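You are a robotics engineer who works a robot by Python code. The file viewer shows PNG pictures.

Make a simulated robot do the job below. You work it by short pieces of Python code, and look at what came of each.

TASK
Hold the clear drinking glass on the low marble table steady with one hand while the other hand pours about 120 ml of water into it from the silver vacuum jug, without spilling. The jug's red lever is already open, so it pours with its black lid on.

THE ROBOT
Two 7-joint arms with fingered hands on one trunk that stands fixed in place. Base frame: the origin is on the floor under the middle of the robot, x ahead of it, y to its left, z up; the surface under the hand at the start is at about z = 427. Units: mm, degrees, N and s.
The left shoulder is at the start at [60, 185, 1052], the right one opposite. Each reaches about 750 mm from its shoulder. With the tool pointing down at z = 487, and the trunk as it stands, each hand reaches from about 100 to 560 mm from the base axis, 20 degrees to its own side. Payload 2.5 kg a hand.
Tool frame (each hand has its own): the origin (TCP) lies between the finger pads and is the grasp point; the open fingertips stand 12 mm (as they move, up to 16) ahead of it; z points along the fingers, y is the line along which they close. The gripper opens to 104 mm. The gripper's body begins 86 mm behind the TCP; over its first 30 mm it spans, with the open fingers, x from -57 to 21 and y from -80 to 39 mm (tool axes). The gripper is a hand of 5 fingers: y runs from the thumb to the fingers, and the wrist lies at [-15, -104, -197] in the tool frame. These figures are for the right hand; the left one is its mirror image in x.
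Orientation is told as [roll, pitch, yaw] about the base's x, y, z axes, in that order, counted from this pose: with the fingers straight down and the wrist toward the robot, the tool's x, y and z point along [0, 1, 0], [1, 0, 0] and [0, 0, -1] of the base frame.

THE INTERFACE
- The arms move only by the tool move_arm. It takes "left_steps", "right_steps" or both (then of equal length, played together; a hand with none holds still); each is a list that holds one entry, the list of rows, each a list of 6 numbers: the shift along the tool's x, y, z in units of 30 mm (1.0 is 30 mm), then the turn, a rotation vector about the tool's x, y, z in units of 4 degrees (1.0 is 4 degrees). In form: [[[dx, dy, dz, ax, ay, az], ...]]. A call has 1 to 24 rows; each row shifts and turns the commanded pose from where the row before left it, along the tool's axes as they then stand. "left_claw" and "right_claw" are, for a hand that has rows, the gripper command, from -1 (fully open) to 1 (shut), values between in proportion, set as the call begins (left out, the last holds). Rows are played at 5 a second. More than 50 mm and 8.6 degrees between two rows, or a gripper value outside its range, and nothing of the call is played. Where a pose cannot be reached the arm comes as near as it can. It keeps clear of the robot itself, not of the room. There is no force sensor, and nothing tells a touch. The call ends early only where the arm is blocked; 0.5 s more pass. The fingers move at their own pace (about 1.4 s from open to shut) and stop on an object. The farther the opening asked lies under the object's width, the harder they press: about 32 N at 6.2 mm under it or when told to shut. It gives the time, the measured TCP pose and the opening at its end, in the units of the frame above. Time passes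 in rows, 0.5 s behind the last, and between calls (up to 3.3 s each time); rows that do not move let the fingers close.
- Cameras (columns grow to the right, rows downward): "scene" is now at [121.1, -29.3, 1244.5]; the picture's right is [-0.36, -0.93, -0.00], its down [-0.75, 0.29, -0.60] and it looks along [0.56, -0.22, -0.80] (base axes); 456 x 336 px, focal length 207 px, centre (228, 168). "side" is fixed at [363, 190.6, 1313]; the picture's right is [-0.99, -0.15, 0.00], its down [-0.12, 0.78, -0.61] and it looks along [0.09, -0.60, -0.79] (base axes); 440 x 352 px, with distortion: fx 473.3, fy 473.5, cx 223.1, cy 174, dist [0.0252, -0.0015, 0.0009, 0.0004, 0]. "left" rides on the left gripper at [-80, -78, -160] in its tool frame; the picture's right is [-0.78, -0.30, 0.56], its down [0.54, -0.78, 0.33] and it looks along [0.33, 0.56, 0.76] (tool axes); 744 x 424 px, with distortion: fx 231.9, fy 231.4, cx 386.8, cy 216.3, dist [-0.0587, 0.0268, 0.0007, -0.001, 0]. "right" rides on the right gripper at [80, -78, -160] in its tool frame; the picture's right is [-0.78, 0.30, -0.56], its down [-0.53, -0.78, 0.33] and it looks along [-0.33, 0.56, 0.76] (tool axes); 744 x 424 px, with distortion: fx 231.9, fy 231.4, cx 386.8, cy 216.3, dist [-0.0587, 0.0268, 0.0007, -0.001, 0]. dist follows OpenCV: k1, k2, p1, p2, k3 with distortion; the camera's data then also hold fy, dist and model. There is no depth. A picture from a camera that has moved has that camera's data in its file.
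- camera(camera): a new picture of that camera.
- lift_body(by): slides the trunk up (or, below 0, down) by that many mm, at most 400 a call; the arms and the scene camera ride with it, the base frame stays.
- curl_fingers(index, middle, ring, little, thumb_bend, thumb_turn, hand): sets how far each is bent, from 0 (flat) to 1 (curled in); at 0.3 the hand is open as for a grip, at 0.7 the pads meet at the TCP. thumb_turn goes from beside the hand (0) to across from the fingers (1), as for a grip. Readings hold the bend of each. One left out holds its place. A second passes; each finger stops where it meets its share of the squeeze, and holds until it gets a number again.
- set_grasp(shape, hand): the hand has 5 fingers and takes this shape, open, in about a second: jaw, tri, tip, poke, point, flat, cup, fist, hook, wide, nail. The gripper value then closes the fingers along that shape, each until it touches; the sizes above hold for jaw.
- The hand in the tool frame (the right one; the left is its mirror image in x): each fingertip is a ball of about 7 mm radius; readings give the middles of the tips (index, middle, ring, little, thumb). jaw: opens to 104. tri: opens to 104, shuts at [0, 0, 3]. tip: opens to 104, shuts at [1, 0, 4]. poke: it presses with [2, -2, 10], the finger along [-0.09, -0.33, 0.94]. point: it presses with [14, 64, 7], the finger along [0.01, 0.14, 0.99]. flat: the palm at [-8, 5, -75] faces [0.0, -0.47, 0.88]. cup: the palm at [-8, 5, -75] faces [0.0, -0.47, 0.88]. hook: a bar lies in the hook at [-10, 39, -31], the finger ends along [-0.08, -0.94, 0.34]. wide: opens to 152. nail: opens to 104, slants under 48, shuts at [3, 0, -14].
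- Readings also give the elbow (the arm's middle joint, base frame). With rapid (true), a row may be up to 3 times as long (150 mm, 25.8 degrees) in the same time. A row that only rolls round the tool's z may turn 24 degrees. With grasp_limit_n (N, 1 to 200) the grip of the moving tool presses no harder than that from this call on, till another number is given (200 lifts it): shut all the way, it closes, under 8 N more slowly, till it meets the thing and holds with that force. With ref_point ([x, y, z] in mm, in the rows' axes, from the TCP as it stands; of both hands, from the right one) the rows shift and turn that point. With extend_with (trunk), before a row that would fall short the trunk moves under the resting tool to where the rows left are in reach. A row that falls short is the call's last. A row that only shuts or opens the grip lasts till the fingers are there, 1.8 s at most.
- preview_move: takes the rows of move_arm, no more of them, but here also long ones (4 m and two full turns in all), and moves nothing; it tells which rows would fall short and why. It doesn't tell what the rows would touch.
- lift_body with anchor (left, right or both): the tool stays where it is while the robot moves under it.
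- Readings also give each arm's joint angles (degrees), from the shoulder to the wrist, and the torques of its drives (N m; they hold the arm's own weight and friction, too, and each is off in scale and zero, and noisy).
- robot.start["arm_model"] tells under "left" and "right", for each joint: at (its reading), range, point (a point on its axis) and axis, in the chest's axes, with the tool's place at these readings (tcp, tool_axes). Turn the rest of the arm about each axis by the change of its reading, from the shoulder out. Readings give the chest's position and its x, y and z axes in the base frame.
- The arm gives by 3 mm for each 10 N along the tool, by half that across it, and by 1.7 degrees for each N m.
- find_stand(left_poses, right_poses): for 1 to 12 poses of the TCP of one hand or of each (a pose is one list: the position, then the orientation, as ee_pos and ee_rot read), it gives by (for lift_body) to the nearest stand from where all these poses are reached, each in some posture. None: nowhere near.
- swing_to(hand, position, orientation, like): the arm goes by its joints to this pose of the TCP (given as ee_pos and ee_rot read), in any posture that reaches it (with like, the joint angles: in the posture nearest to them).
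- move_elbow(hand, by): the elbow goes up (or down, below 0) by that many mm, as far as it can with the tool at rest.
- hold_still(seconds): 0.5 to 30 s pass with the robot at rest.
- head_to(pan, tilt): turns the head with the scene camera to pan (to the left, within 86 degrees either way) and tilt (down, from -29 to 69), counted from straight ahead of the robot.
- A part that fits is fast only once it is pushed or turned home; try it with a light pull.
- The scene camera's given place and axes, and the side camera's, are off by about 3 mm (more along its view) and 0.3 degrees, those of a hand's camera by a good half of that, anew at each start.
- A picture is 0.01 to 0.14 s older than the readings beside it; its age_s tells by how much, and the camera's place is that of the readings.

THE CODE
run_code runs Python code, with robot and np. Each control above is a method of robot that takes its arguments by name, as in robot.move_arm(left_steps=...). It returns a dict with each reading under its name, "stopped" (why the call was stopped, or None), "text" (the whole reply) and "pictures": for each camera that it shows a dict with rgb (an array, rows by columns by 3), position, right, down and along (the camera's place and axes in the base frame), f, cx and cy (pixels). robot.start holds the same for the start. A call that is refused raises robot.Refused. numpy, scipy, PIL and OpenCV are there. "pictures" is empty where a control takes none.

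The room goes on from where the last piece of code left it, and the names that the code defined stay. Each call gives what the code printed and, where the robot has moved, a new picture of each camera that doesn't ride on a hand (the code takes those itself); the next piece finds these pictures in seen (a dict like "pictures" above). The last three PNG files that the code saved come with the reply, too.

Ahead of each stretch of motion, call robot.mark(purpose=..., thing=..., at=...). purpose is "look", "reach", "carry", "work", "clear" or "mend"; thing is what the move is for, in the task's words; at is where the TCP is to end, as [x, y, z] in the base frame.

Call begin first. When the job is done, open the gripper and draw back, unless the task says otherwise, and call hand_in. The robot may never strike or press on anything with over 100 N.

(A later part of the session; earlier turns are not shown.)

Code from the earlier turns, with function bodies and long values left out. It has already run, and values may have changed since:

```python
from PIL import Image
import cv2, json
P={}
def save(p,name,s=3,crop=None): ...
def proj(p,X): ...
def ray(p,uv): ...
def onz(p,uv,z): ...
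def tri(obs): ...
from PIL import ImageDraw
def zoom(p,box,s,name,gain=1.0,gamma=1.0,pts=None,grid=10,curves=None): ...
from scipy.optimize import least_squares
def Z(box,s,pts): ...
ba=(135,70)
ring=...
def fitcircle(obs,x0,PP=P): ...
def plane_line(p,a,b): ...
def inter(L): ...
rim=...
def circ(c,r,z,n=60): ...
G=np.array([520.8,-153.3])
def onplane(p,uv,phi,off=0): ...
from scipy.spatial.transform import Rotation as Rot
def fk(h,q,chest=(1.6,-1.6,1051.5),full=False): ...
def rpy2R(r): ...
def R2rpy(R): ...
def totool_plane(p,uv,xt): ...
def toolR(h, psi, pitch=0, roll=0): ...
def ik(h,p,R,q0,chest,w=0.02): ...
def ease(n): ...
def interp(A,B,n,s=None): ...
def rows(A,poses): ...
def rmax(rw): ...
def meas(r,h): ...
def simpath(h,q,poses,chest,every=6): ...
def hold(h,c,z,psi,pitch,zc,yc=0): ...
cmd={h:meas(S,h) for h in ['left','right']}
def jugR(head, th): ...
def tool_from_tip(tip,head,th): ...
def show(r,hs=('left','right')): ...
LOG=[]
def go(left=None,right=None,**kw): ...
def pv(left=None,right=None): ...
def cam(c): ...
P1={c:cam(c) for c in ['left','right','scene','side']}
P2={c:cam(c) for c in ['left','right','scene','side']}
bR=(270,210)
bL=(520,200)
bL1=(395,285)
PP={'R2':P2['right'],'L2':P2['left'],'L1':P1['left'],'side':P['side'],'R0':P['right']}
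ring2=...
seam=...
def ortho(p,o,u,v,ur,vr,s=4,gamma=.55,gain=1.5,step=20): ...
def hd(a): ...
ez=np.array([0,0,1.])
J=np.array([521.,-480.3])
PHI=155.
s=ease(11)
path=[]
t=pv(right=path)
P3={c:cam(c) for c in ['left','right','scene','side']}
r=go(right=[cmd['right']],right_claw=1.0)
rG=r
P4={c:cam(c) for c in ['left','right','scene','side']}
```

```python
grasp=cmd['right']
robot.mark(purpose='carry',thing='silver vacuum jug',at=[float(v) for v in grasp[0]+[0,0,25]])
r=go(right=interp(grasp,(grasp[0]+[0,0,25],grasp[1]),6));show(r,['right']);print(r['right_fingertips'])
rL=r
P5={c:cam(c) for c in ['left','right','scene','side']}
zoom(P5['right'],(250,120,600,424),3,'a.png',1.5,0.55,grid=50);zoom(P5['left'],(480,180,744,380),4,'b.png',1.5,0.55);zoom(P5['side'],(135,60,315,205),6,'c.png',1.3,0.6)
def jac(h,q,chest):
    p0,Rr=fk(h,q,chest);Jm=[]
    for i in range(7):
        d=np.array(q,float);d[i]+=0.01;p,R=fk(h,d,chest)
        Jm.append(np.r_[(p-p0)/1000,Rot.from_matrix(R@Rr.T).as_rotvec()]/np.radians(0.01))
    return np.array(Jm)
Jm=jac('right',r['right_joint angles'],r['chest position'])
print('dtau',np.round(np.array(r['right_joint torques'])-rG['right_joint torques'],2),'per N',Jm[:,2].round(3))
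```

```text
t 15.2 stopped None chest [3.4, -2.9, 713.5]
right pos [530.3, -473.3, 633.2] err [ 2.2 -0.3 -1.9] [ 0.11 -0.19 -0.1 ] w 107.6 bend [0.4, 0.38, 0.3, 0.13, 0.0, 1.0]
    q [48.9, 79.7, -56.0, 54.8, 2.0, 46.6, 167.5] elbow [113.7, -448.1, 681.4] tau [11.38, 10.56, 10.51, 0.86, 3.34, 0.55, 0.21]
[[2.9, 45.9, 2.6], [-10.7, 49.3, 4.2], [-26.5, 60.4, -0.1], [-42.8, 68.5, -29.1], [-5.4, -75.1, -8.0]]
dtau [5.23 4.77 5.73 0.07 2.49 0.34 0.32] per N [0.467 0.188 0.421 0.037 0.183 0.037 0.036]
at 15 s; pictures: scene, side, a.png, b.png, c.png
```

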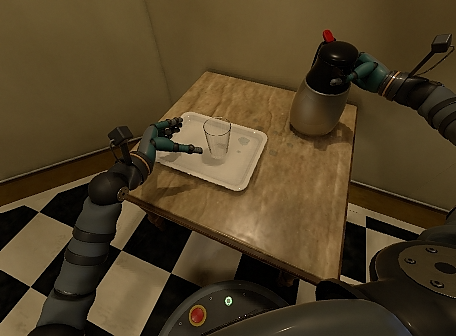

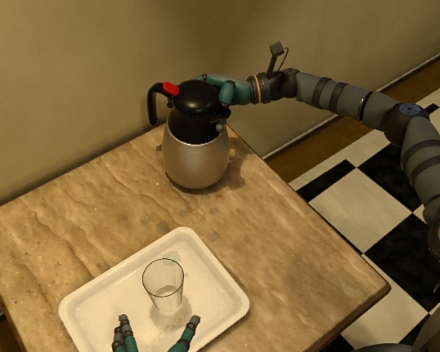

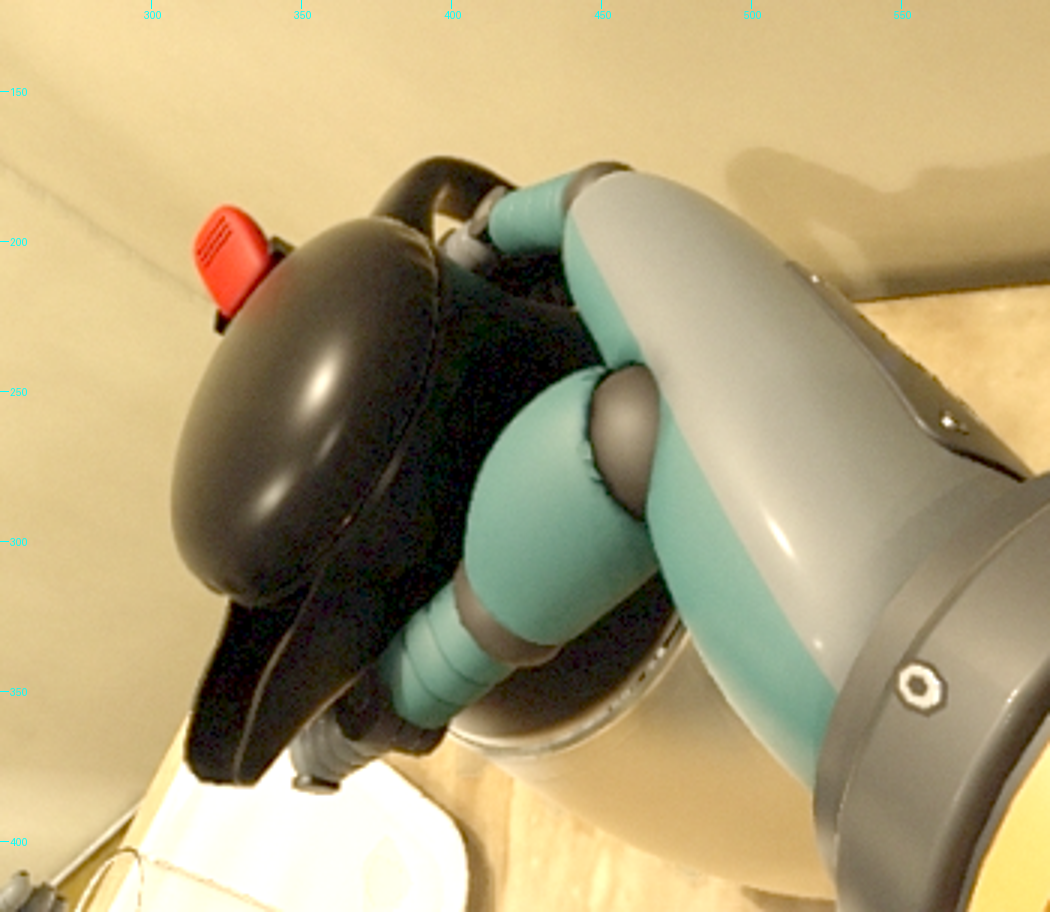

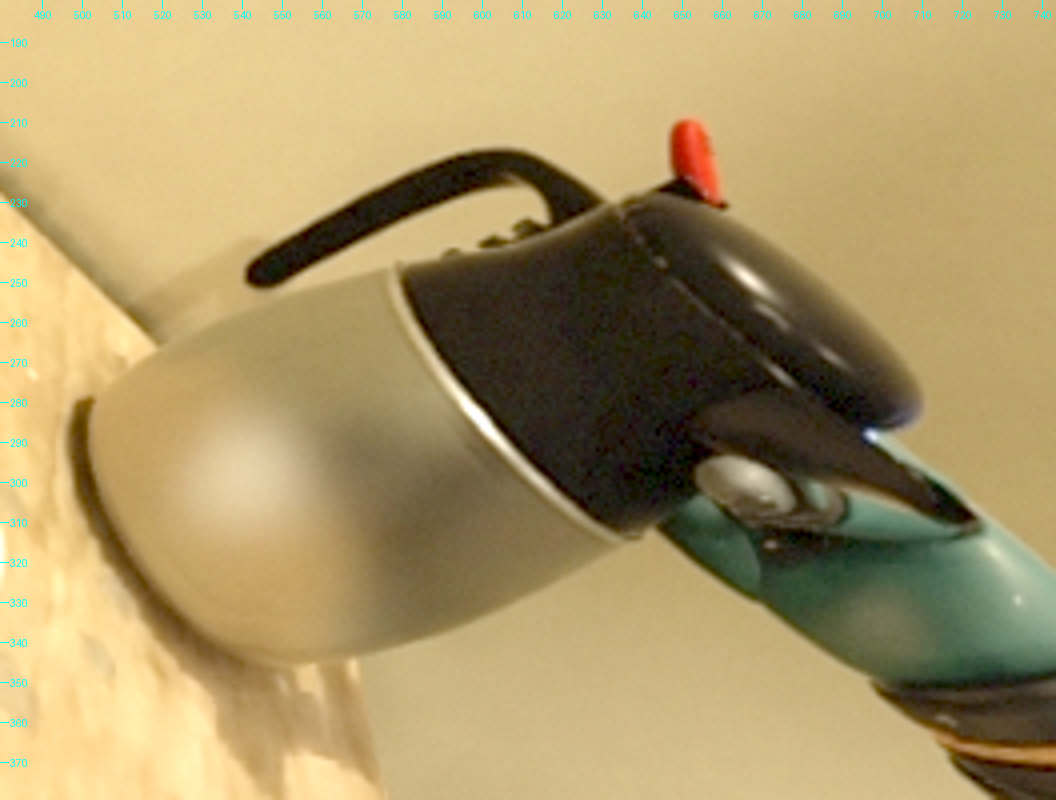

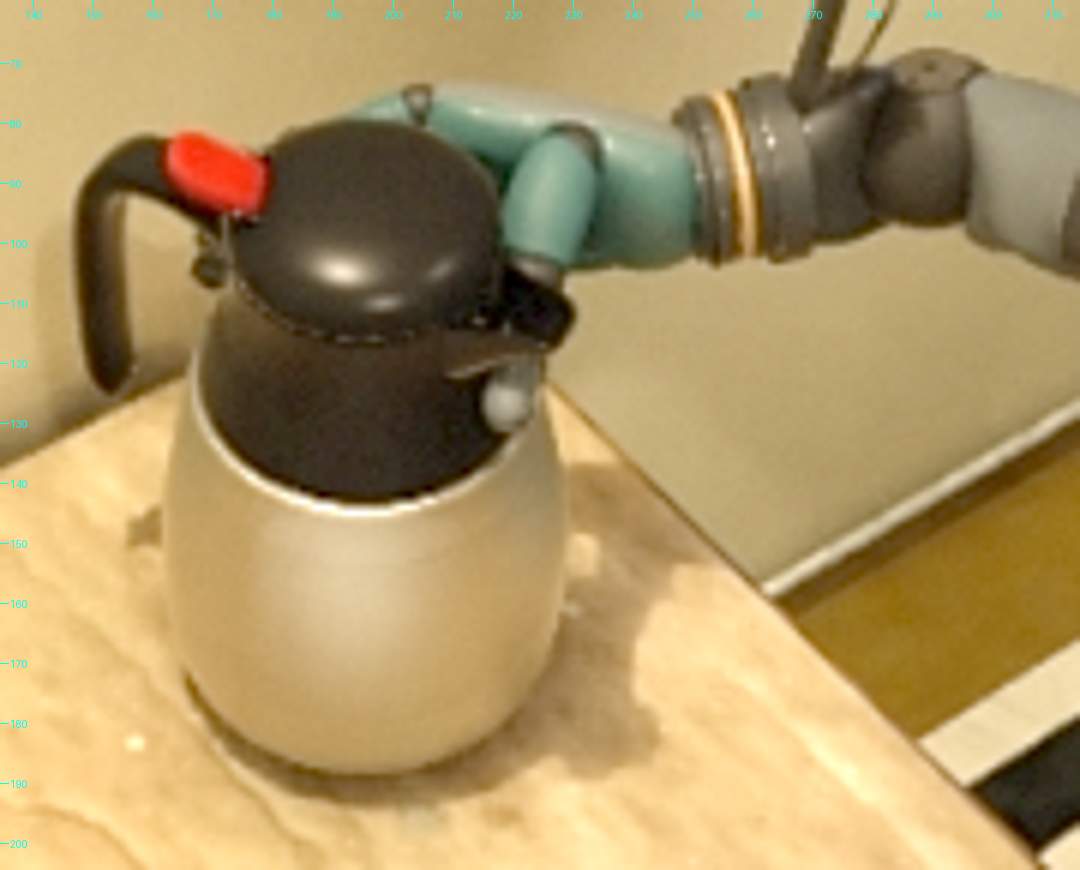

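```python
r=robot.camera(camera='right');P6={'right':r['pictures']['right']};print(r.get('t'),r.get('right_fingertips'))
for c in ['left','scene','side']:P6[c]=cam(c)
def redc(p):
    a=np.asarray(p['rgb']).astype(float);m=(a[...,0]>1.9*a[...,1]+20)&(a[...,0]>1.9*a[...,2]+20)
    n,l,st,ce=cv2.connectedComponentsWithStats(m.astype(np.uint8));
    return [(ce[i].round(2),st[i,4]) for i in range(1,n) if st[i,4]>15]
for Q in (P3,P4,P5,P6): print([redc(Q[c]) for c in ['right','left','side']])
zoom(P4['right'],(275,150,475,380),5,'a.png',1.8,0.5);zoom(P6['right'],(275,150,475,390),5,'b.png',1.8,0.5);zoom(P6['left'],(490,190,744,360),5,'c.png',1.5,0.55)
```

```text
None None
[[(array([321.28, 187.41]), np.int32(600))], [(array([642.76, 221.59]), np.int32(131))], [(array([169.76,  89.25]), np.int32(178))]]
[[(array([321.38, 187.76]), np.int32(595))], [(array([642.93, 221.8 ]), np.int32(132))], [(array([169.72,  89.21]), np.int32(177))]]
[[(array([326.65, 205.74]), np.int32(652))], [(array([653.54, 219.42]), np.int32(168))], [(array([170.57,  88.55]), np.int32(190))]]
[[(array([326.64, 205.72]), np.int32(650))], [(array([653.51, 219.44]), np.int32(169))], [(array([170.55,  88.57]), np.int32(191))]]
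at 15 s; pictures: a.png, b.png, c.png
```

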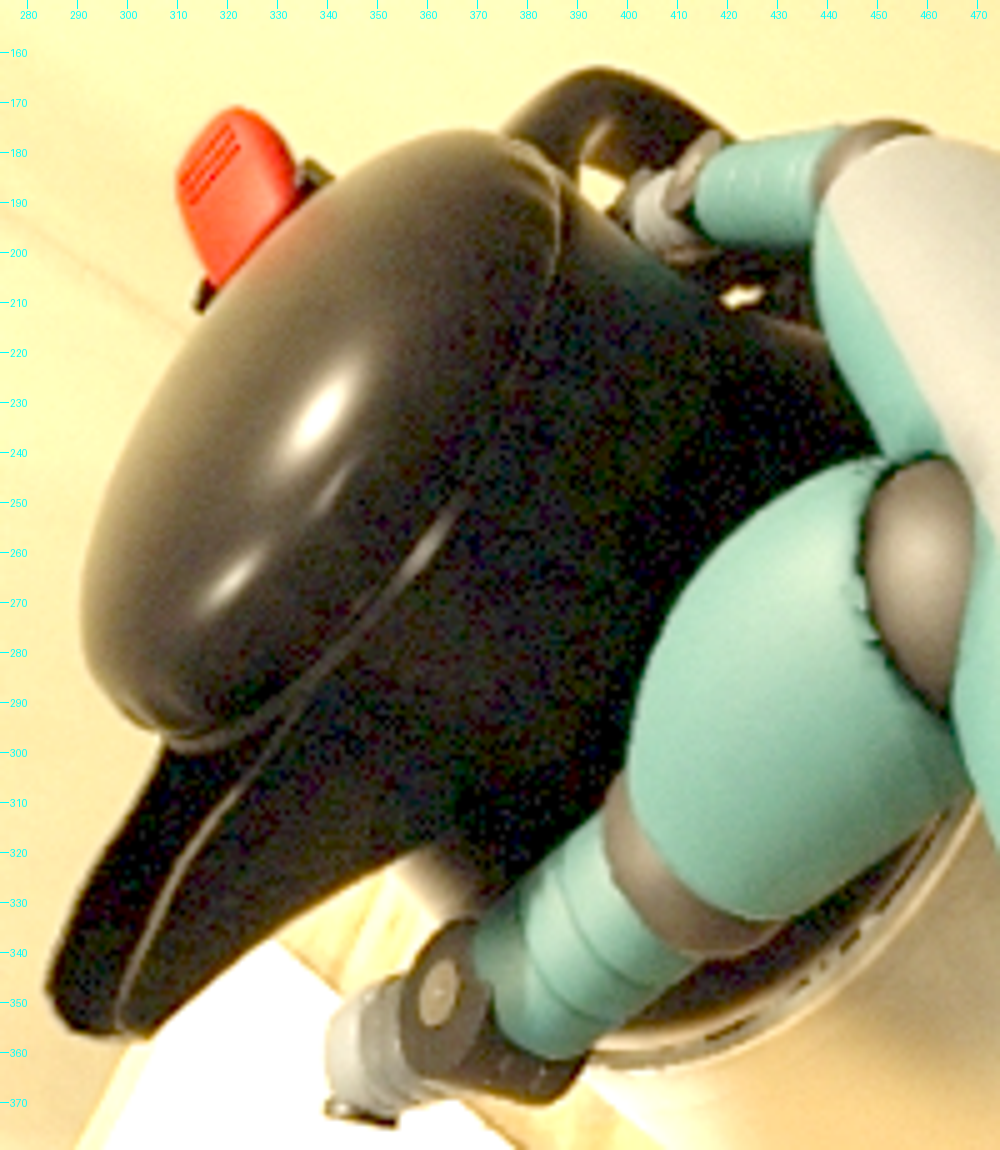

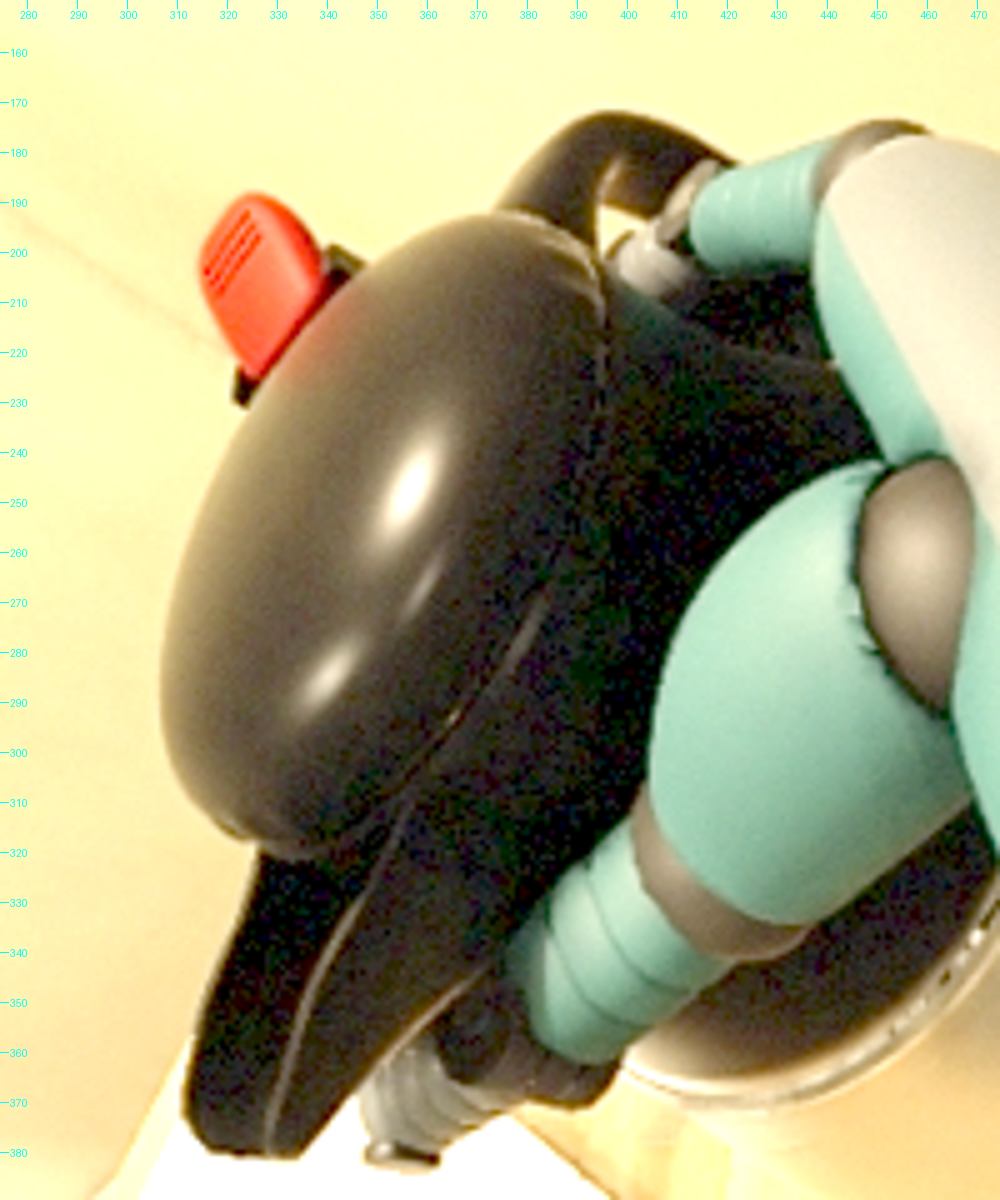

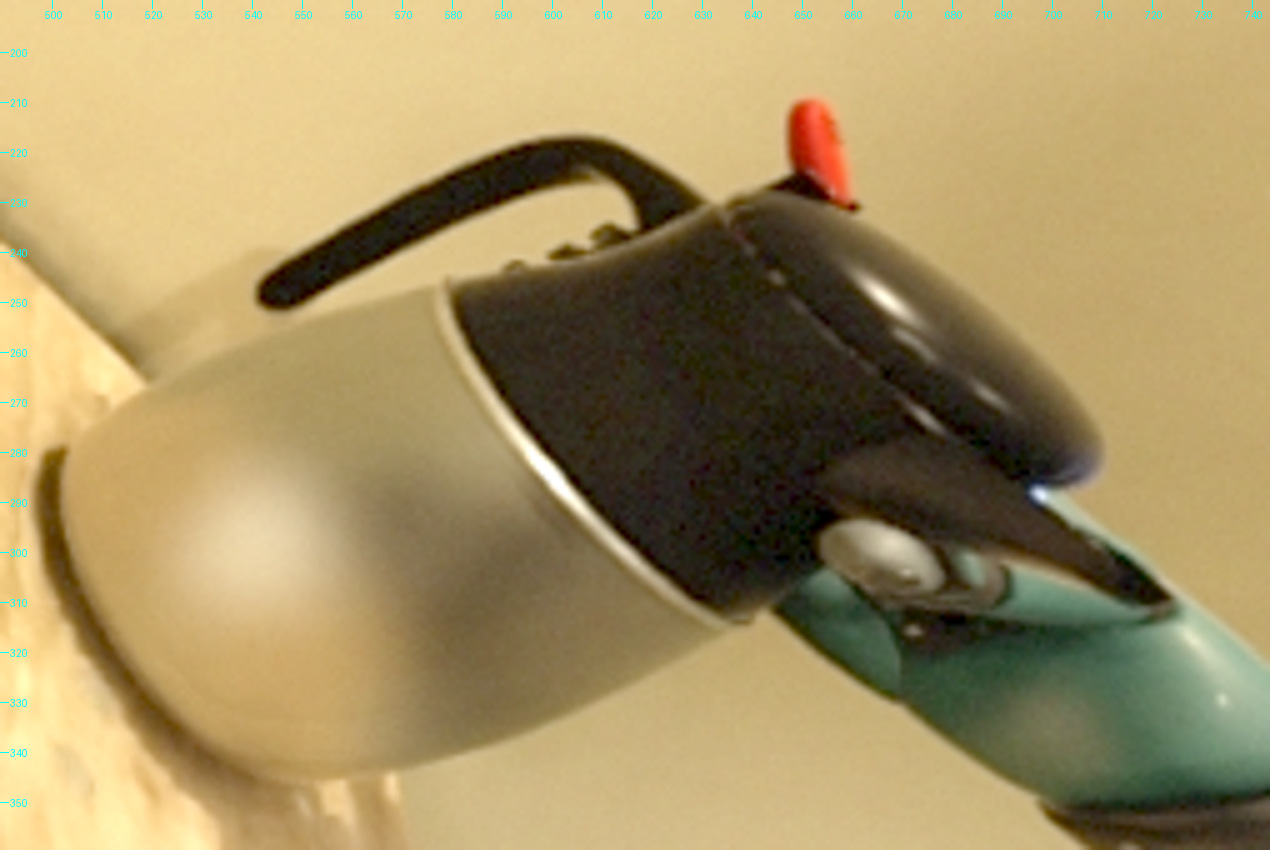

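```python
def z1(b,s,uv): return np.array(Z(b,s,[uv])[0])
K={'tip':np.array([448,-447.5,657.]),'lever':np.array([566,-478.5,678.]),'hend':np.array([627,-531,508.]),
   'hcorner':np.r_[J,0]+hd(PHI)*-100+[0,0,628]}
K['ringL']=np.r_[J,580]+hd(10)*59;K['ringR']=np.r_[J,580]+hd(185)*59;K['bot']=np.r_[J,435]+hd(103)*68
obs=[('right','tip',z1((275,150),5,(80,1025)),z1((275,150),5,(222,1152)),1),
('right','lever',redc(P4['right'])[0][0],redc(P6['right'])[0][0],1),
('right','hcorner',z1((275,150),5,(600,66)),z1((275,150),5,(612,112)),.5),
('left','tip',z1((520,200),5,(978,532)),z1((490,190),5,(1172,603)),1),
('left','lever',redc(P4['left'])[0][0],redc(P6['left'])[0][0],1),
('left','hend',z1((520,200),5,(100,270)),z1((490,190),5,(278,292)),1),
('left','ringL',z1((520,200),5,(268,255)),z1((490,190),5,(442,285)),.6),
('side','lever',redc(P4['side'])[0][0],redc(P6['side'])[0][0],1),
('side','hend',z1((135,60),6,(128,412)),z1((135,60),6,(112,378)),1),
('side','bot',z1((135,60),6,(385,805)),z1((135,60),6,(366,775)),.7)]
C0=np.r_[J,620]
def res(x):
    R=Rot.from_rotvec(np.radians(x[3:])).as_matrix();o=[]
    for c,k,a,b,w in obs:
        o+=list(w*((proj(P6[c],C0+x[:3]+R@(K[k]-C0))-proj(P4[c],K[k]))[0]-(b-a)))
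    return o
s_=least_squares(res,np.zeros(6));print(s_.x.round(1),s_.fun.round(1))
Rd=Rot.from_rotvec(np.radians(s_.x[3:])).as_matrix()
Rj=Rd@jugR(PHI,0);Cj=C0+s_.x[:3]   # jug frame: origin on the axis at former z=620
pt,Rt=meas(rL,'right')
print('centre in tool',(Rt.T@(Cj-pt)).round(1),'axes in tool\n',(Rt.T@Rj).round(3))
print('axis',Rj[:,2].round(3),'heading',np.degrees(np.arctan2(Rj[1,0],Rj[0,0])),'tilt to spout',np.degrees(-np.arcsin(Rj[2,0])))
b=(circ((0,0),66,-193)@Rj.T+Cj);print('base z',b[:,2].min(),b[:,2].max())
for nm,x in zip('imrlt',rL['right_fingertips']):
    v=Rj.T@(pt+Rt@np.array(x)-Cj);print(nm,v.round(1),'r',np.hypot(*v[:2]).round(1),'az',np.degrees(np.arctan2(v[1],v[0])).round(1),'z',(v[2]+620).round(1))
```

```text
[-3.2  1.4  8.  -3.9 -2.9  2.8] [-0.6  0.1 -1.5 -2.4 -1.2 -1.1 -1.2  1.9 -1.8  1.2 -1.1  0.2 -0.2  1.2
  1.1 -0.2 -0.2  0.1  1.8 -0.2]
centre in tool [ -6.2  -7.4 -11. ] axes in tool
 [[-0.087 -0.04   0.995]
 [-0.979  0.188 -0.078]
 [-0.184 -0.981 -0.056]]
axis [-0.052  0.067  0.996] heading 157.90715628664313 tilt to spout 4.212919609443345
base z 430.0589037195455 441.2564614994559
i [-55.5  -3.7   4.1] r 55.6 az -176.2 z 624.1
m [-57.9  -4.1  -9.8] r 58.0 az -175.9 z 610.2
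r [-66.6   2.8 -26.2] r 66.7 az 177.6 z 593.8
l [-67.8  33.5 -41.4] r 75.6 az 153.7 z 578.6
t [ 65.7 -15.7   5.9] r 67.5 az -13.5 z 625.9
at 15 s; pictures: none, as the robot has not moved
```

```python
# jug water volume against tilt
zs=np.arange(436,652,2.);ro=np.interp(zs,[427,437,450,480,520,550,580,600,620,655],[64,70,74,77,74,68,59,52,46,45])
def Vjug(th,wall=6,lip=(80,654)):
    t=np.radians(th);V=0;h=-lip[0]*np.sin(t)+lip[1]*np.cos(t)
    h=max(h,-(45-wall)*np.sin(t)+630*np.cos(t)) if lip[0]>60 and 0 else h
    for z,r in zip(zs,ro-wall):
        x0=(z*np.cos(t)-h)/np.sin(t);u=np.clip(x0/r,-1,1)
        V+=r*r*(np.arccos(u)-u*np.sqrt(1-u*u))*2
    return V/1000
for w in (3,10): print(w,[(t,round(Vjug(t,w))) for t in range(25,85,5)])
def campose(h,pose,ref):
    # camera of hand h for a tool pose, from a reference picture and tool pose
    p0,(t0,R0_)=ref;t,R=pose;D=R@R0_.T
    q=dict(p0);q['position']=t+D@(p0['position']-t0)
    for k in('right','down','along'):q[k]=D@p0[k]
    return q
refL=(P2['left'],meas(LOG[-1],'left'))
ims=[]
for z,pitch,zc in [(505,20,-5),(488,25,-5),(515,15,-5)]:
    q=campose('left',hold('left',G,z,-80,pitch,zc),refL)
    pts=np.vstack([circ(G,36.5,535),circ(G,31,489,120),circ(G,27.5,434)])
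    ims.append(zoom(q,(260,150,470,380),3,None,pts=pts,grid=50))
W=Image.new('RGB',(sum(i.width for i in ims),ims[0].height));x=0
for i in ims:W.paste(i,(x,0));x+=i.width
W.save('a.png')
zoom(P2['left'],(360,220,490,335),8,'b.png',1.0,1.3,pts=np.vstack([circ(G,36.5,535),circ(G,27.5,434)]))
zoom(P2['scene'],(190,105,245,170),14,'c.png',1.0,1.3,pts=np.vstack([circ(G,36.5,535),circ(G,27.5,434)]))
```

```text
3 [(25, 2440), (30, 2373), (35, 2285), (40, 2167), (45, 2008), (50, 1797), (55, 1524), (60, 1200), (65, 883), (70, 596), (75, 351), (80, 156)]
10 [(25, 1952), (30, 1905), (35, 1842), (40, 1755), (45, 1634), (50, 1469), (55, 1249), (60, 976), (65, 699), (70, 449), (75, 239), (80, 83)]
at 15 s; pictures: a.png, b.png, c.png
```

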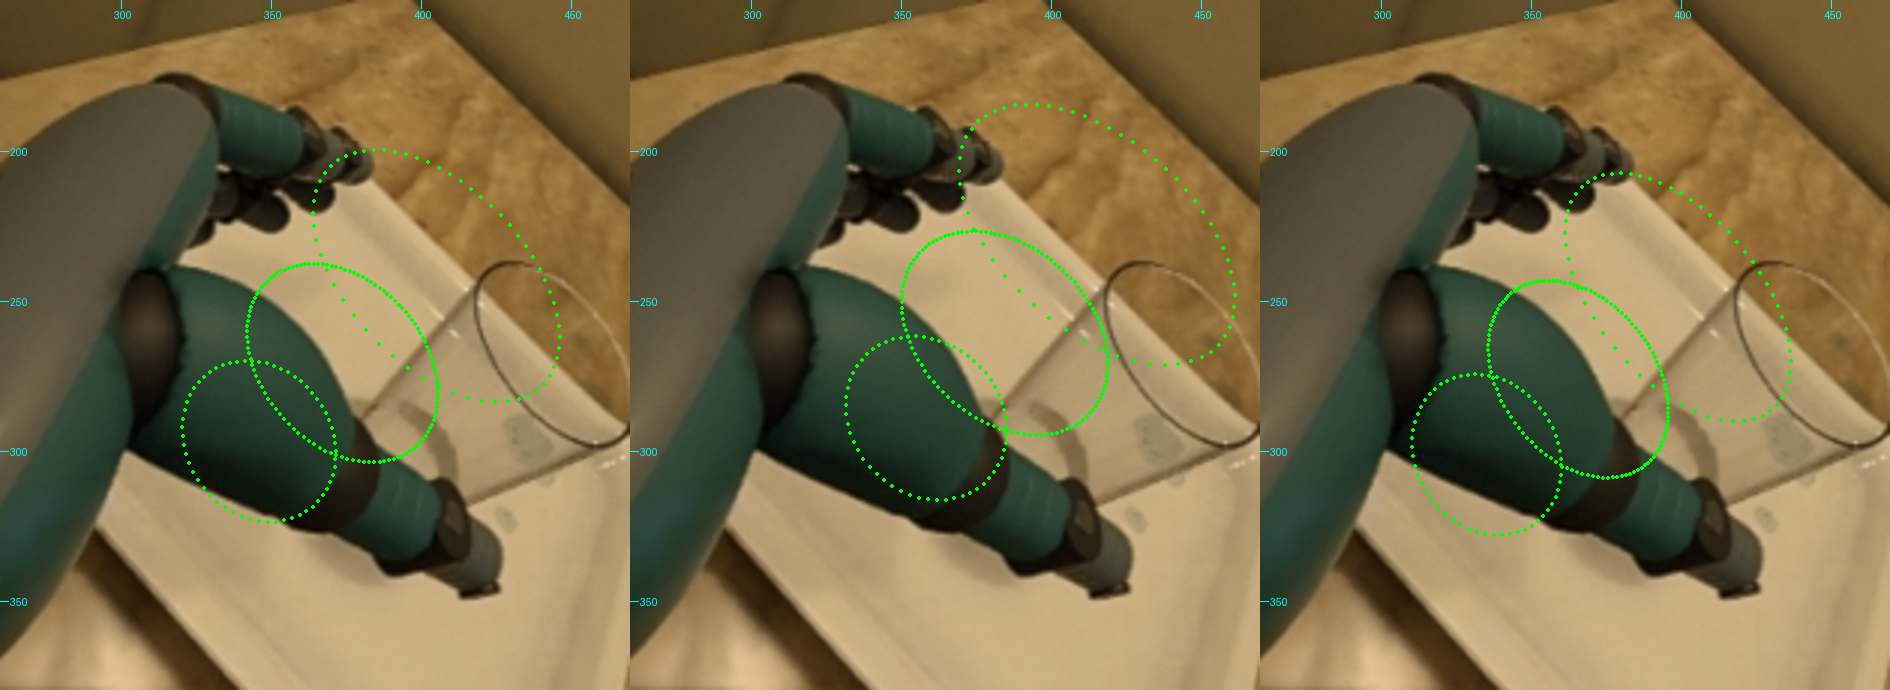

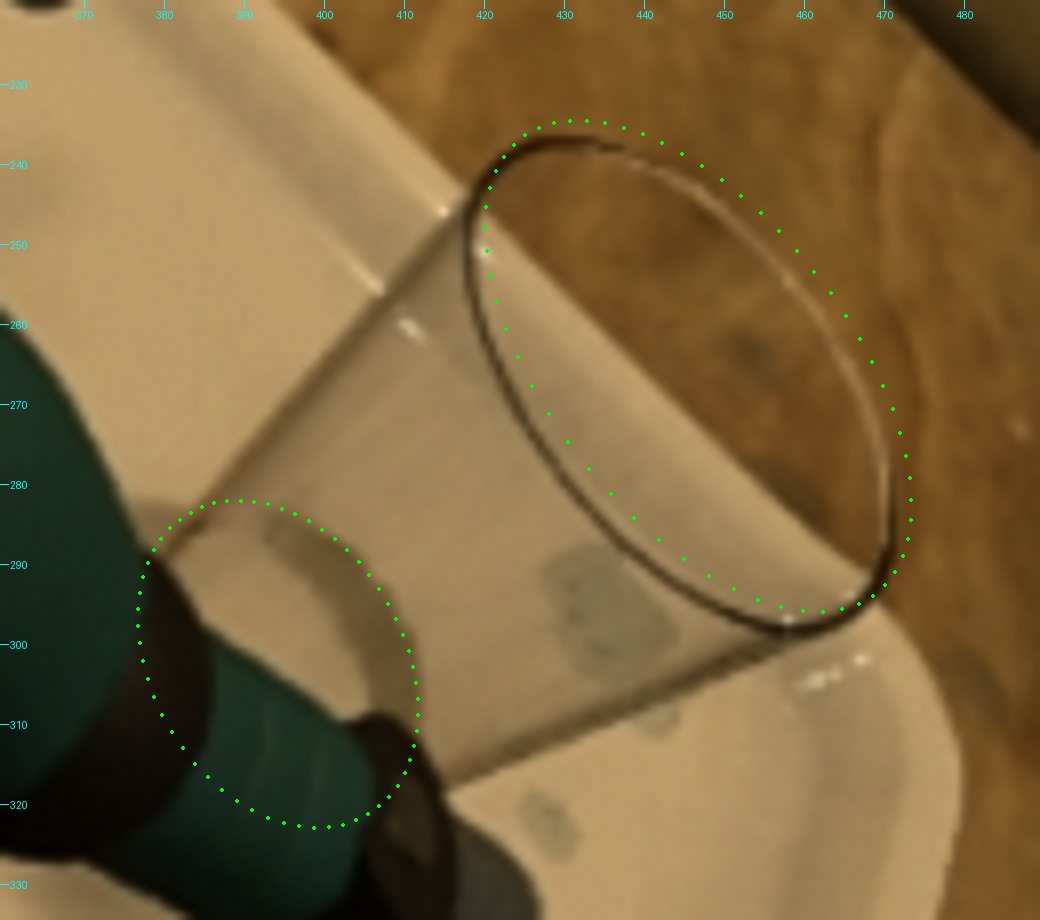

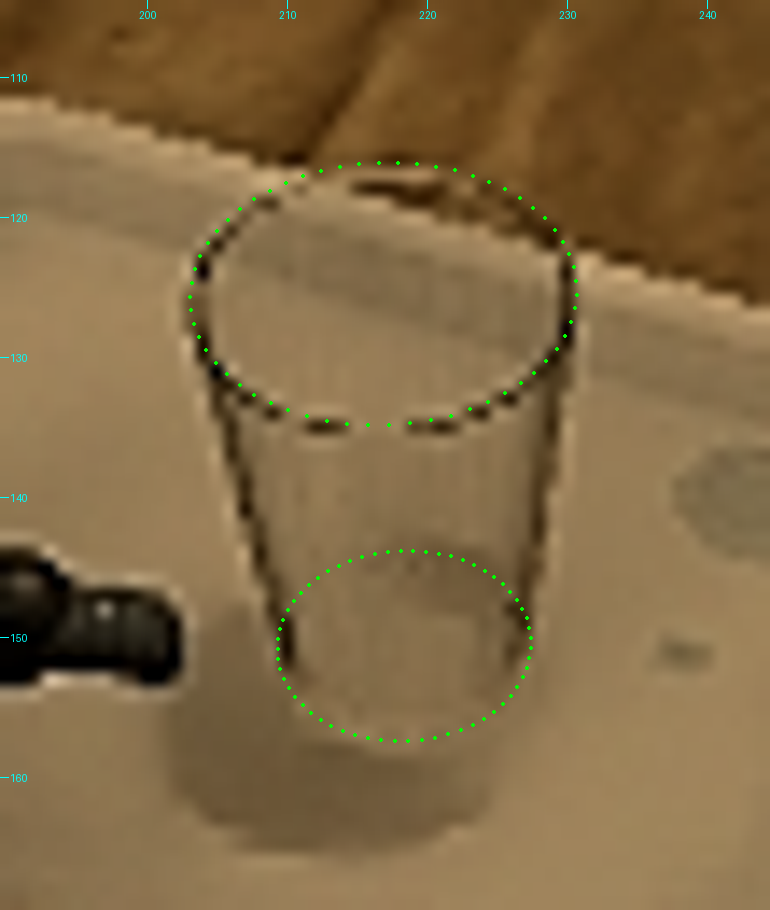

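```python
rimL2=Z((360,220),8,[(570,142),(500,163),(467,235),(490,355),(560,470),(650,562),(740,618),(810,630),(870,595),(888,510),(865,395),(800,295),(720,210),(640,162)])
print(fitcircle({'L2':rimL2,'side':rim['side'],'R0':rim['right']},[521,-153,533,36],PP))
for z in (529,531,533,535):
    X=np.array([onz(P2['left'],uv,z) for uv in rimL2]);A=np.c_[2*X[:,:2],np.ones(len(X))];c=np.linalg.lstsq(A,(X[:,:2]**2).sum(1),rcond=None)[0]
    print(z,c[:2].round(1),np.sqrt(c[2]+c[0]**2+c[1]**2).round(1))
TIP=np.array([80,0,35.])   # lip in jug frame
inhand={'c':Rt.T@(Cj-pt),'R':Rt.T@Rj}
def tool_from_jug(C,Rjj):
    R=Rjj@inhand['R'].T;return (C-R@inhand['c'],R)
def jug_from_tool(pose): return pose[0]+pose[1]@inhand['c'],pose[1]@inhand['R']
def tool_from_tip(tip,head,th):
    Rjj=jugR(head,th);return tool_from_jug(np.array(tip)-Rjj@TIP,Rjj)
JP=np.vstack([circ((0,0),r_,z-620,36) for z,r_ in [(427,64),(437,70),(450,74),(480,77),(500,76),(520,74),(550,68),(580,60),(600,52),(620,46),(655,46),(670,36)]]+[TIP,[65,0,20]])
HR=[((0,-75,-8),9),((0,-60,-25),12),((0,-48,-50),14),((0,-38,-75),17),((-15,-35,-110),35),((-15,-60,-140),38),((-15,-104,-197),45),((85,-85,-175),32),((-10,55,0),20),((-10,50,-40),25),((-45,50,-40),12)]
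HL=[((0,-40,3),9),((0,-42,-20),11),((0,-38,-50),14),((0,-32,-75),17),((15,-35,-110),35),((15,-60,-140),38),((15,-104,-197),45),((-85,-85,-175),32),((-6,40,4),9),((-6,40,-35),10),((-6,30,-80),12),((15,42,0),12)]
def clear(pose,poseL):
    C,Rjj=jug_from_tool(pose);X=JP@Rjj.T+C
    sR=[(pose[0]+pose[1]@np.array(c),r_) for c,r_ in HR];sL=[(poseL[0]+poseL[1]@np.array(c),r_) for c,r_ in HL]
    GP=np.vstack([circ(G,26+10.5*(z-433)/100,z,36) for z in range(433,534,10)])
    dg=np.linalg.norm(X[:,None]-GP[None],axis=2).min()
    dhg=min(np.linalg.norm(GP-c,axis=1).min()-r_ for c,r_ in sR)
    dl=min(np.linalg.norm(X-c,axis=1).min()-r_ for c,r_ in sL)
    dh=min(np.linalg.norm(c-c2)-r_-r2 for c,r_ in sR for c2,r2 in sL)
    return dict(low=round(X[:,2].min()),handlow=round(min(c[2]-r_ for c,r_ in sR)),jug_glass=round(dg),hand_glass=round(dhg),jug_left=round(dl),hands=round(dh))
G=np.array([521.,-153.3])
grL=hold('left',G,492,-80,22,-9)
HEAD=115
def ztip(th): return float(np.interp(th,[15,25,35,45,55,62,68,90],[690,673,650,622,590,572,563,558]))
def back(th): return float(np.interp(th,[15,30,50,90],[45,14,12,10]))
def pourpose(th,dz=0): return tool_from_tip(np.r_[G,ztip(th)+dz]-hd(HEAD)*back(th),HEAD,th)
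for th in [18,25,30,35,45,55,62,68,75,82]: print(th,pourpose(th)[0].round(),clear(pourpose(th),grL))
n=22
A=cmd['right'];B=pourpose(20)
sh=np.r_[np.zeros(3),ease(n-3)];sz=np.r_[ease(9),np.ones(n-9)]
pR=[]
for (p,R),t in zip(interp(A,B,n,sh),sz):
    p=p.copy();p[2]=A[0][2]+(B[0][2]-A[0][2])*t;pR.append((p,R))
pL=interp(cmd['left'],grL,14);pL=[cmd['left']]*4+pL+[grL]*(n-18)
for i in range(0,n,3):print(i,pR[i][0].round(),clear(pR[i],pL[i]))
print(rmax(rows(cmd['right'],pR)));print(pv(pL,pR))
print(pv(right=pR[::2]+[pourpose(t) for t in range(26,86,6)]))
```

```text
(array([ 522.2, -155.3,  530.1,   36.9]), array([-1. , -0.6,  0.2,  0.4,  0.1,  0.2,  0.8,  1.1,  0.5, -0.5,  0.1,
       -0.7, -0.6, -1.1,  2. ,  2. ,  1.4,  1. ,  0.1, -1.2, -2. , -2.3,
       -1.9, -1.2, -0.1,  0.8,  1. ,  1.9,  1.9,  1.1, -0.1, -1.4, -1.6,
       -1.6, -0.5,  0.5]))
529 [ 521.9 -156.2] 36.8
531 [ 520.3 -153.5] 36.3
533 [ 518.7 -150.9] 35.8
535 [ 517.1 -148.2] 35.2
18 [ 586. -270.  684.] {'low': 473, 'handlow': 600, 'jug_glass': 55, 'hand_glass': 115, 'jug_left': 71, 'hands': 104}
25 [ 580. -257.  684.] {'low': 473, 'handlow': 584, 'jug_glass': 54, 'hand_glass': 105, 'jug_left': 75, 'hands': 96}
30 [ 575. -246.  680.] {'low': 472, 'handlow': 569, 'jug_glass': 53, 'hand_glass': 95, 'jug_left': 75, 'hands': 93}
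35 [ 574. -244.  677.] {'low': 472, 'handlow': 555, 'jug_glass': 60, 'hand_glass': 88, 'jug_left': 82, 'hands': 85}
45 [ 571. -237.  664.] {'low': 472, 'handlow': 524, 'jug_glass': 63, 'hand_glass': 73, 'jug_left': 90, 'hands': 67}
55 [ 567. -229.  646.] {'low': 472, 'handlow': 490, 'jug_glass': 57, 'hand_glass': 47, 'jug_left': 86, 'hands': 61}
62 [ 564. -222.  637.] {'low': 478, 'handlow': 471, 'jug_glass': 46, 'hand_glass': 32, 'jug_left': 71, 'hands': 66}
68 [ 560. -215.  635.] {'low': 491, 'handlow': 462, 'jug_glass': 39, 'hand_glass': 26, 'jug_left': 64, 'hands': 61}
75 [ 556. -206.  640.] {'low': 514, 'handlow': 462, 'jug_glass': 38, 'hand_glass': 28, 'jug_left': 63, 'hands': 62}
82 [ 552. -197.  645.] {'low': 537, 'handlow': 462, 'jug_glass': 37, 'hand_glass': 29, 'jug_left': 62, 'hands': 64}
0 [ 528. -473.  638.] {'low': 435, 'handlow': 584, 'jug_glass': 222, 'hand_glass': 267, 'jug_left': 322, 'hands': 350}
3 [ 529. -471.  656.] {'low': 453, 'handlow': 603, 'jug_glass': 219, 'hand_glass': 272, 'jug_left': 320, 'hands': 352}
6 [ 537. -441.  676.] {'low': 471, 'handlow': 624, 'jug_glass': 192, 'hand_glass': 247, 'jug_left': 280, 'hands': 314}
9 [ 547. -402.  684.] {'low': 477, 'handlow': 629, 'jug_glass': 159, 'hand_glass': 210, 'jug_left': 228, 'hands': 264}
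12 [ 558. -363.  684.] {'low': 475, 'handlow': 621, 'jug_glass': 127, 'hand_glass': 174, 'jug_left': 176, 'hands': 219}
15 [ 569. -325.  684.] {'low': 474, 'handlow': 611, 'jug_glass': 96, 'hand_glass': 146, 'jug_left': 123, 'hands': 189}
18 [ 579. -286.  684.] {'low': 473, 'handlow': 601, 'jug_glass': 68, 'hand_glass': 129, 'jug_left': 87, 'hands': 137}
21 [ 584. -266.  684.] {'low': 473, 'handlow': 595, 'jug_glass': 55, 'hand_glass': 112, 'jug_left': 73, 'hands': 101}
(np.float64(14.7), np.float64(2.8))
every row is in reach
left fingertips at the last pose, as now bent (base frame): [[580.0, -155.0, 494.0], [580.0, -150.0, 477.0], [579.0, -140.0, 463.0], [572.0, -117.0, 456.0], [464.0, -172.0, 488.0]]
right fingertips at the last pose, as now bent (base frame): [[598.0, -307.0, 701.0], [601.0, -313.0, 688.0], [601.0, -329.0, 675.0], [576.0, -348.0, 662.0], [561.0, -198.0, 661.0]]
right hand would fall short: row 6 (row 6: the arm can't take that pose from this posture; short by 15.0 mm and 3.0 degrees; another posture of the arm reaches the last pose; with extend_with the robot looks for a place from which the rows are in reach)
right fingertips at the last pose, as now bent (base frame): [[553.0, -209.0, 690.0], [559.0, -222.0, 689.0], [560.0, -241.0, 695.0], [539.0, -268.0, 694.0], [554.0, -183.0, 571.0]]
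at 15 s; pictures: scene, side
```

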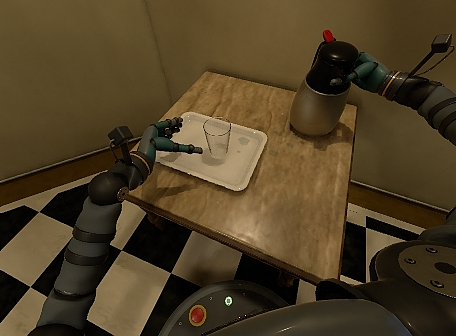

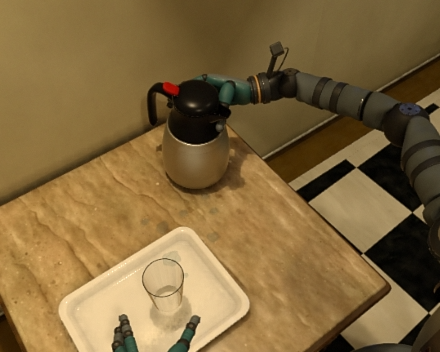

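```python
q0=np.array(rL['right_joint angles']);ch=np.array(rL['chest position'])
def carry(n,thB,head,tiltpow=1.,headpow=1.,zB=None):
    A=cmd['right'];CA,RA=jug_from_tool(A)
    hA=np.degrees(np.arctan2(RA[1,0],RA[0,0]));tA=np.degrees(-np.arcsin(RA[2,0]));Rres=jugR(hA,tA).T@RA
    rvres=Rot.from_matrix(Rres).as_rotvec()
    RB=jugR(head,thB);CB=np.r_[G,ztip(thB)]-hd(head)*back(thB)-RB@TIP
    sh=np.r_[np.zeros(2),ease(n-2)];sz=np.r_[ease(9),np.ones(n-9)];out=[]
    for t,u in zip(sh,sz):
        C=CA+(CB-CA)*t;C[2]=CA[2]+(CB[2]-CA[2])*u
        tt=1-(1-t)**tiltpow;th_=t**headpow
        out.append(tool_from_jug(C,jugR(hA+(head-hA)*th_,tA+(thB-tA)*tt)@Rot.from_rotvec(rvres*(1-t)).as_matrix()))
    return out
def simq(poses,q):
    Q=[q]
    for p,R in poses: Q.append(ik('right',p,R,Q[-1],ch)[0])
    return np.array(Q)
for args in [(22,20,115,1,1),(22,28,115,1,1),(22,28,115,2,1),(22,30,115,2,1.5),(22,30,125,2,1.5)]:
    pp=carry(*args);Q=simq(pp,q0)
    print(args,'min q6',Q[:,5].min().round(),'max dq',np.abs(np.diff(Q,axis=0)).max(0).round(),'end',Q[-1].round(),'low',[clear(p,grL)['low'] for p in pp[2::3]])
    print('   ',pv(right=pp).split('\n')[0][:90],'|',pv(right=pp[1::2]+[pourpose(t) for t in range(34,86,6)]).split('\n')[0][:110])
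```

```text
(22, 20, 115, 1, 1) min q6 11.0 max dq [ 2.  4.  1.  7. 38.  7. 39.] end [ 55.  58. -63. 114. 153.  73. -12.] low [446, 463, 475, 474, 473, 473, 473]
    every row is in reach | every row is in reach
(22, 28, 115, 1, 1) min q6 14.0 max dq [ 2.  4.  1.  7. 28.  7. 29.] end [ 51.  56. -63. 114. 143.  73. -15.] low [445, 460, 471, 470, 470, 471, 472]
    every row is in reach | every row is in reach
(22, 28, 115, 2, 1) min q6 20.0 max dq [ 3.  4.  1.  7. 21.  6. 23.] end [ 48.  56. -60. 114. 143.  72. -16.] low [445, 458, 470, 470, 471, 472, 472]
    every row is in reach | every row is in reach
(22, 30, 115, 2, 1.5) min q6 23.0 max dq [ 3.  5.  2.  6. 17.  6. 20.] end [ 43.  54. -55. 114. 139.  70. -19.] low [444, 457, 468, 469, 470, 472, 472]
    every row is in reach | every row is in reach
(22, 30, 125, 2, 1.5) min q6 19.0 max dq [ 5.  4.  5.  5. 16.  5. 19.] end [ 40.  55. -48. 110. 138.  54. -15.] low [444, 457, 468, 469, 470, 472, 472]
    every row is in reach | every row is in reach
at 15 s; pictures: scene, side
```

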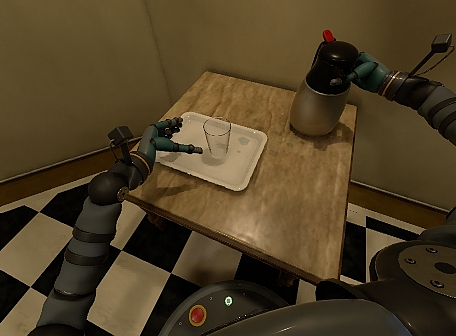

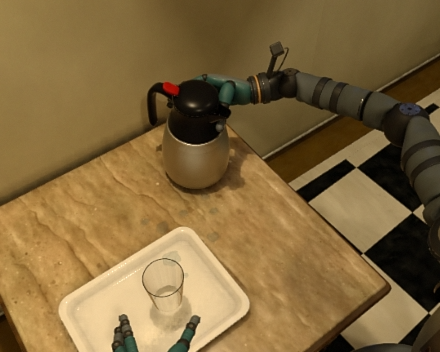

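```python
G=np.array([520.7,-153.5]);grL=hold('left',G,492,-80,22,-9)
pR=carry(24,28,115,2,1.4)
pL=[cmd['left']]*4+interp(cmd['left'],grL,14)+[grL]*6
t=pv(pL,pR);print(t);assert t.startswith('every row')
carry_path=list(pR);lifted=cmd['right']
robot.mark(purpose='carry',thing='silver vacuum jug',at=[float(v) for v in pR[-1][0]])
r=go(pL,pR);show(r);print(r['right_fingertips'])
r7=r
P7={c:cam(c) for c in ['left','right','scene','side']}
print(redc(P6['right']),redc(P7['right']))
zoom(P7['right'],(150,120,600,424),3,'a.png',1.5,0.55,grid=50);zoom(P7['left'],(250,60,744,424),3,'b.png',1.2,0.7,grid=50);zoom(P7['side'],(60,110,360,352),4,'c.png',1.2,0.7,grid=50)
```

```text
every row is in reach
left fingertips at the last pose, as now bent (base frame): [[580.0, -155.0, 494.0], [580.0, -150.0, 477.0], [579.0, -140.0, 463.0], [572.0, -117.0, 456.0], [464.0, -172.0, 488.0]]
right fingertips at the last pose, as now bent (base frame): [[590.0, -289.0, 704.0], [593.0, -297.0, 692.0], [594.0, -314.0, 682.0], [569.0, -335.0, 669.0], [555.0, -186.0, 649.0]]
t 21.1 stopped None chest [4.3, -1.5, 712.9]
left pos [520.9, -159.8, 489.2] err [-1.2  1.9  0.6] [-0.12  0.08 -0.3 ] w 103.4 bend [0.3, 0.3, 0.3, 0.3, 0.3, 0.97]
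    q [29.7, 2.4, -43.3, 89.1, 14.4, -36.1, 84.7] elbow [206.3, 182.9, 483.3] tau [8.8, -2.46, 2.3, 4.34, -0.11, 1.23, -0.06]
right pos [577.6, -250.1, 683.4] err [1.  0.4 1.7] [-0.08  0.27 -0.35] w 92.8 bend [0.43, 0.41, 0.36, 0.26, 0.38, 0.98]
    q [39.6, 51.5, -47.1, 115.0, 141.3, 68.4, -23.9] elbow [182.6, -389.7, 582.7] tau [14.4, 4.85, 9.49, 4.66, -4.32, -0.34, -0.01]
[[3.0, 41.1, 3.8], [-10.5, 44.6, 4.5], [-26.2, 51.7, 2.1], [-42.1, 60.2, -20.9], [-1.5, -61.2, -0.1]]
[(array([326.64, 205.72]), np.int32(650))] [(array([326.54, 201.33]), np.int32(547))]
at 21 s; pictures: scene, side, a.png, b.png, c.png
```

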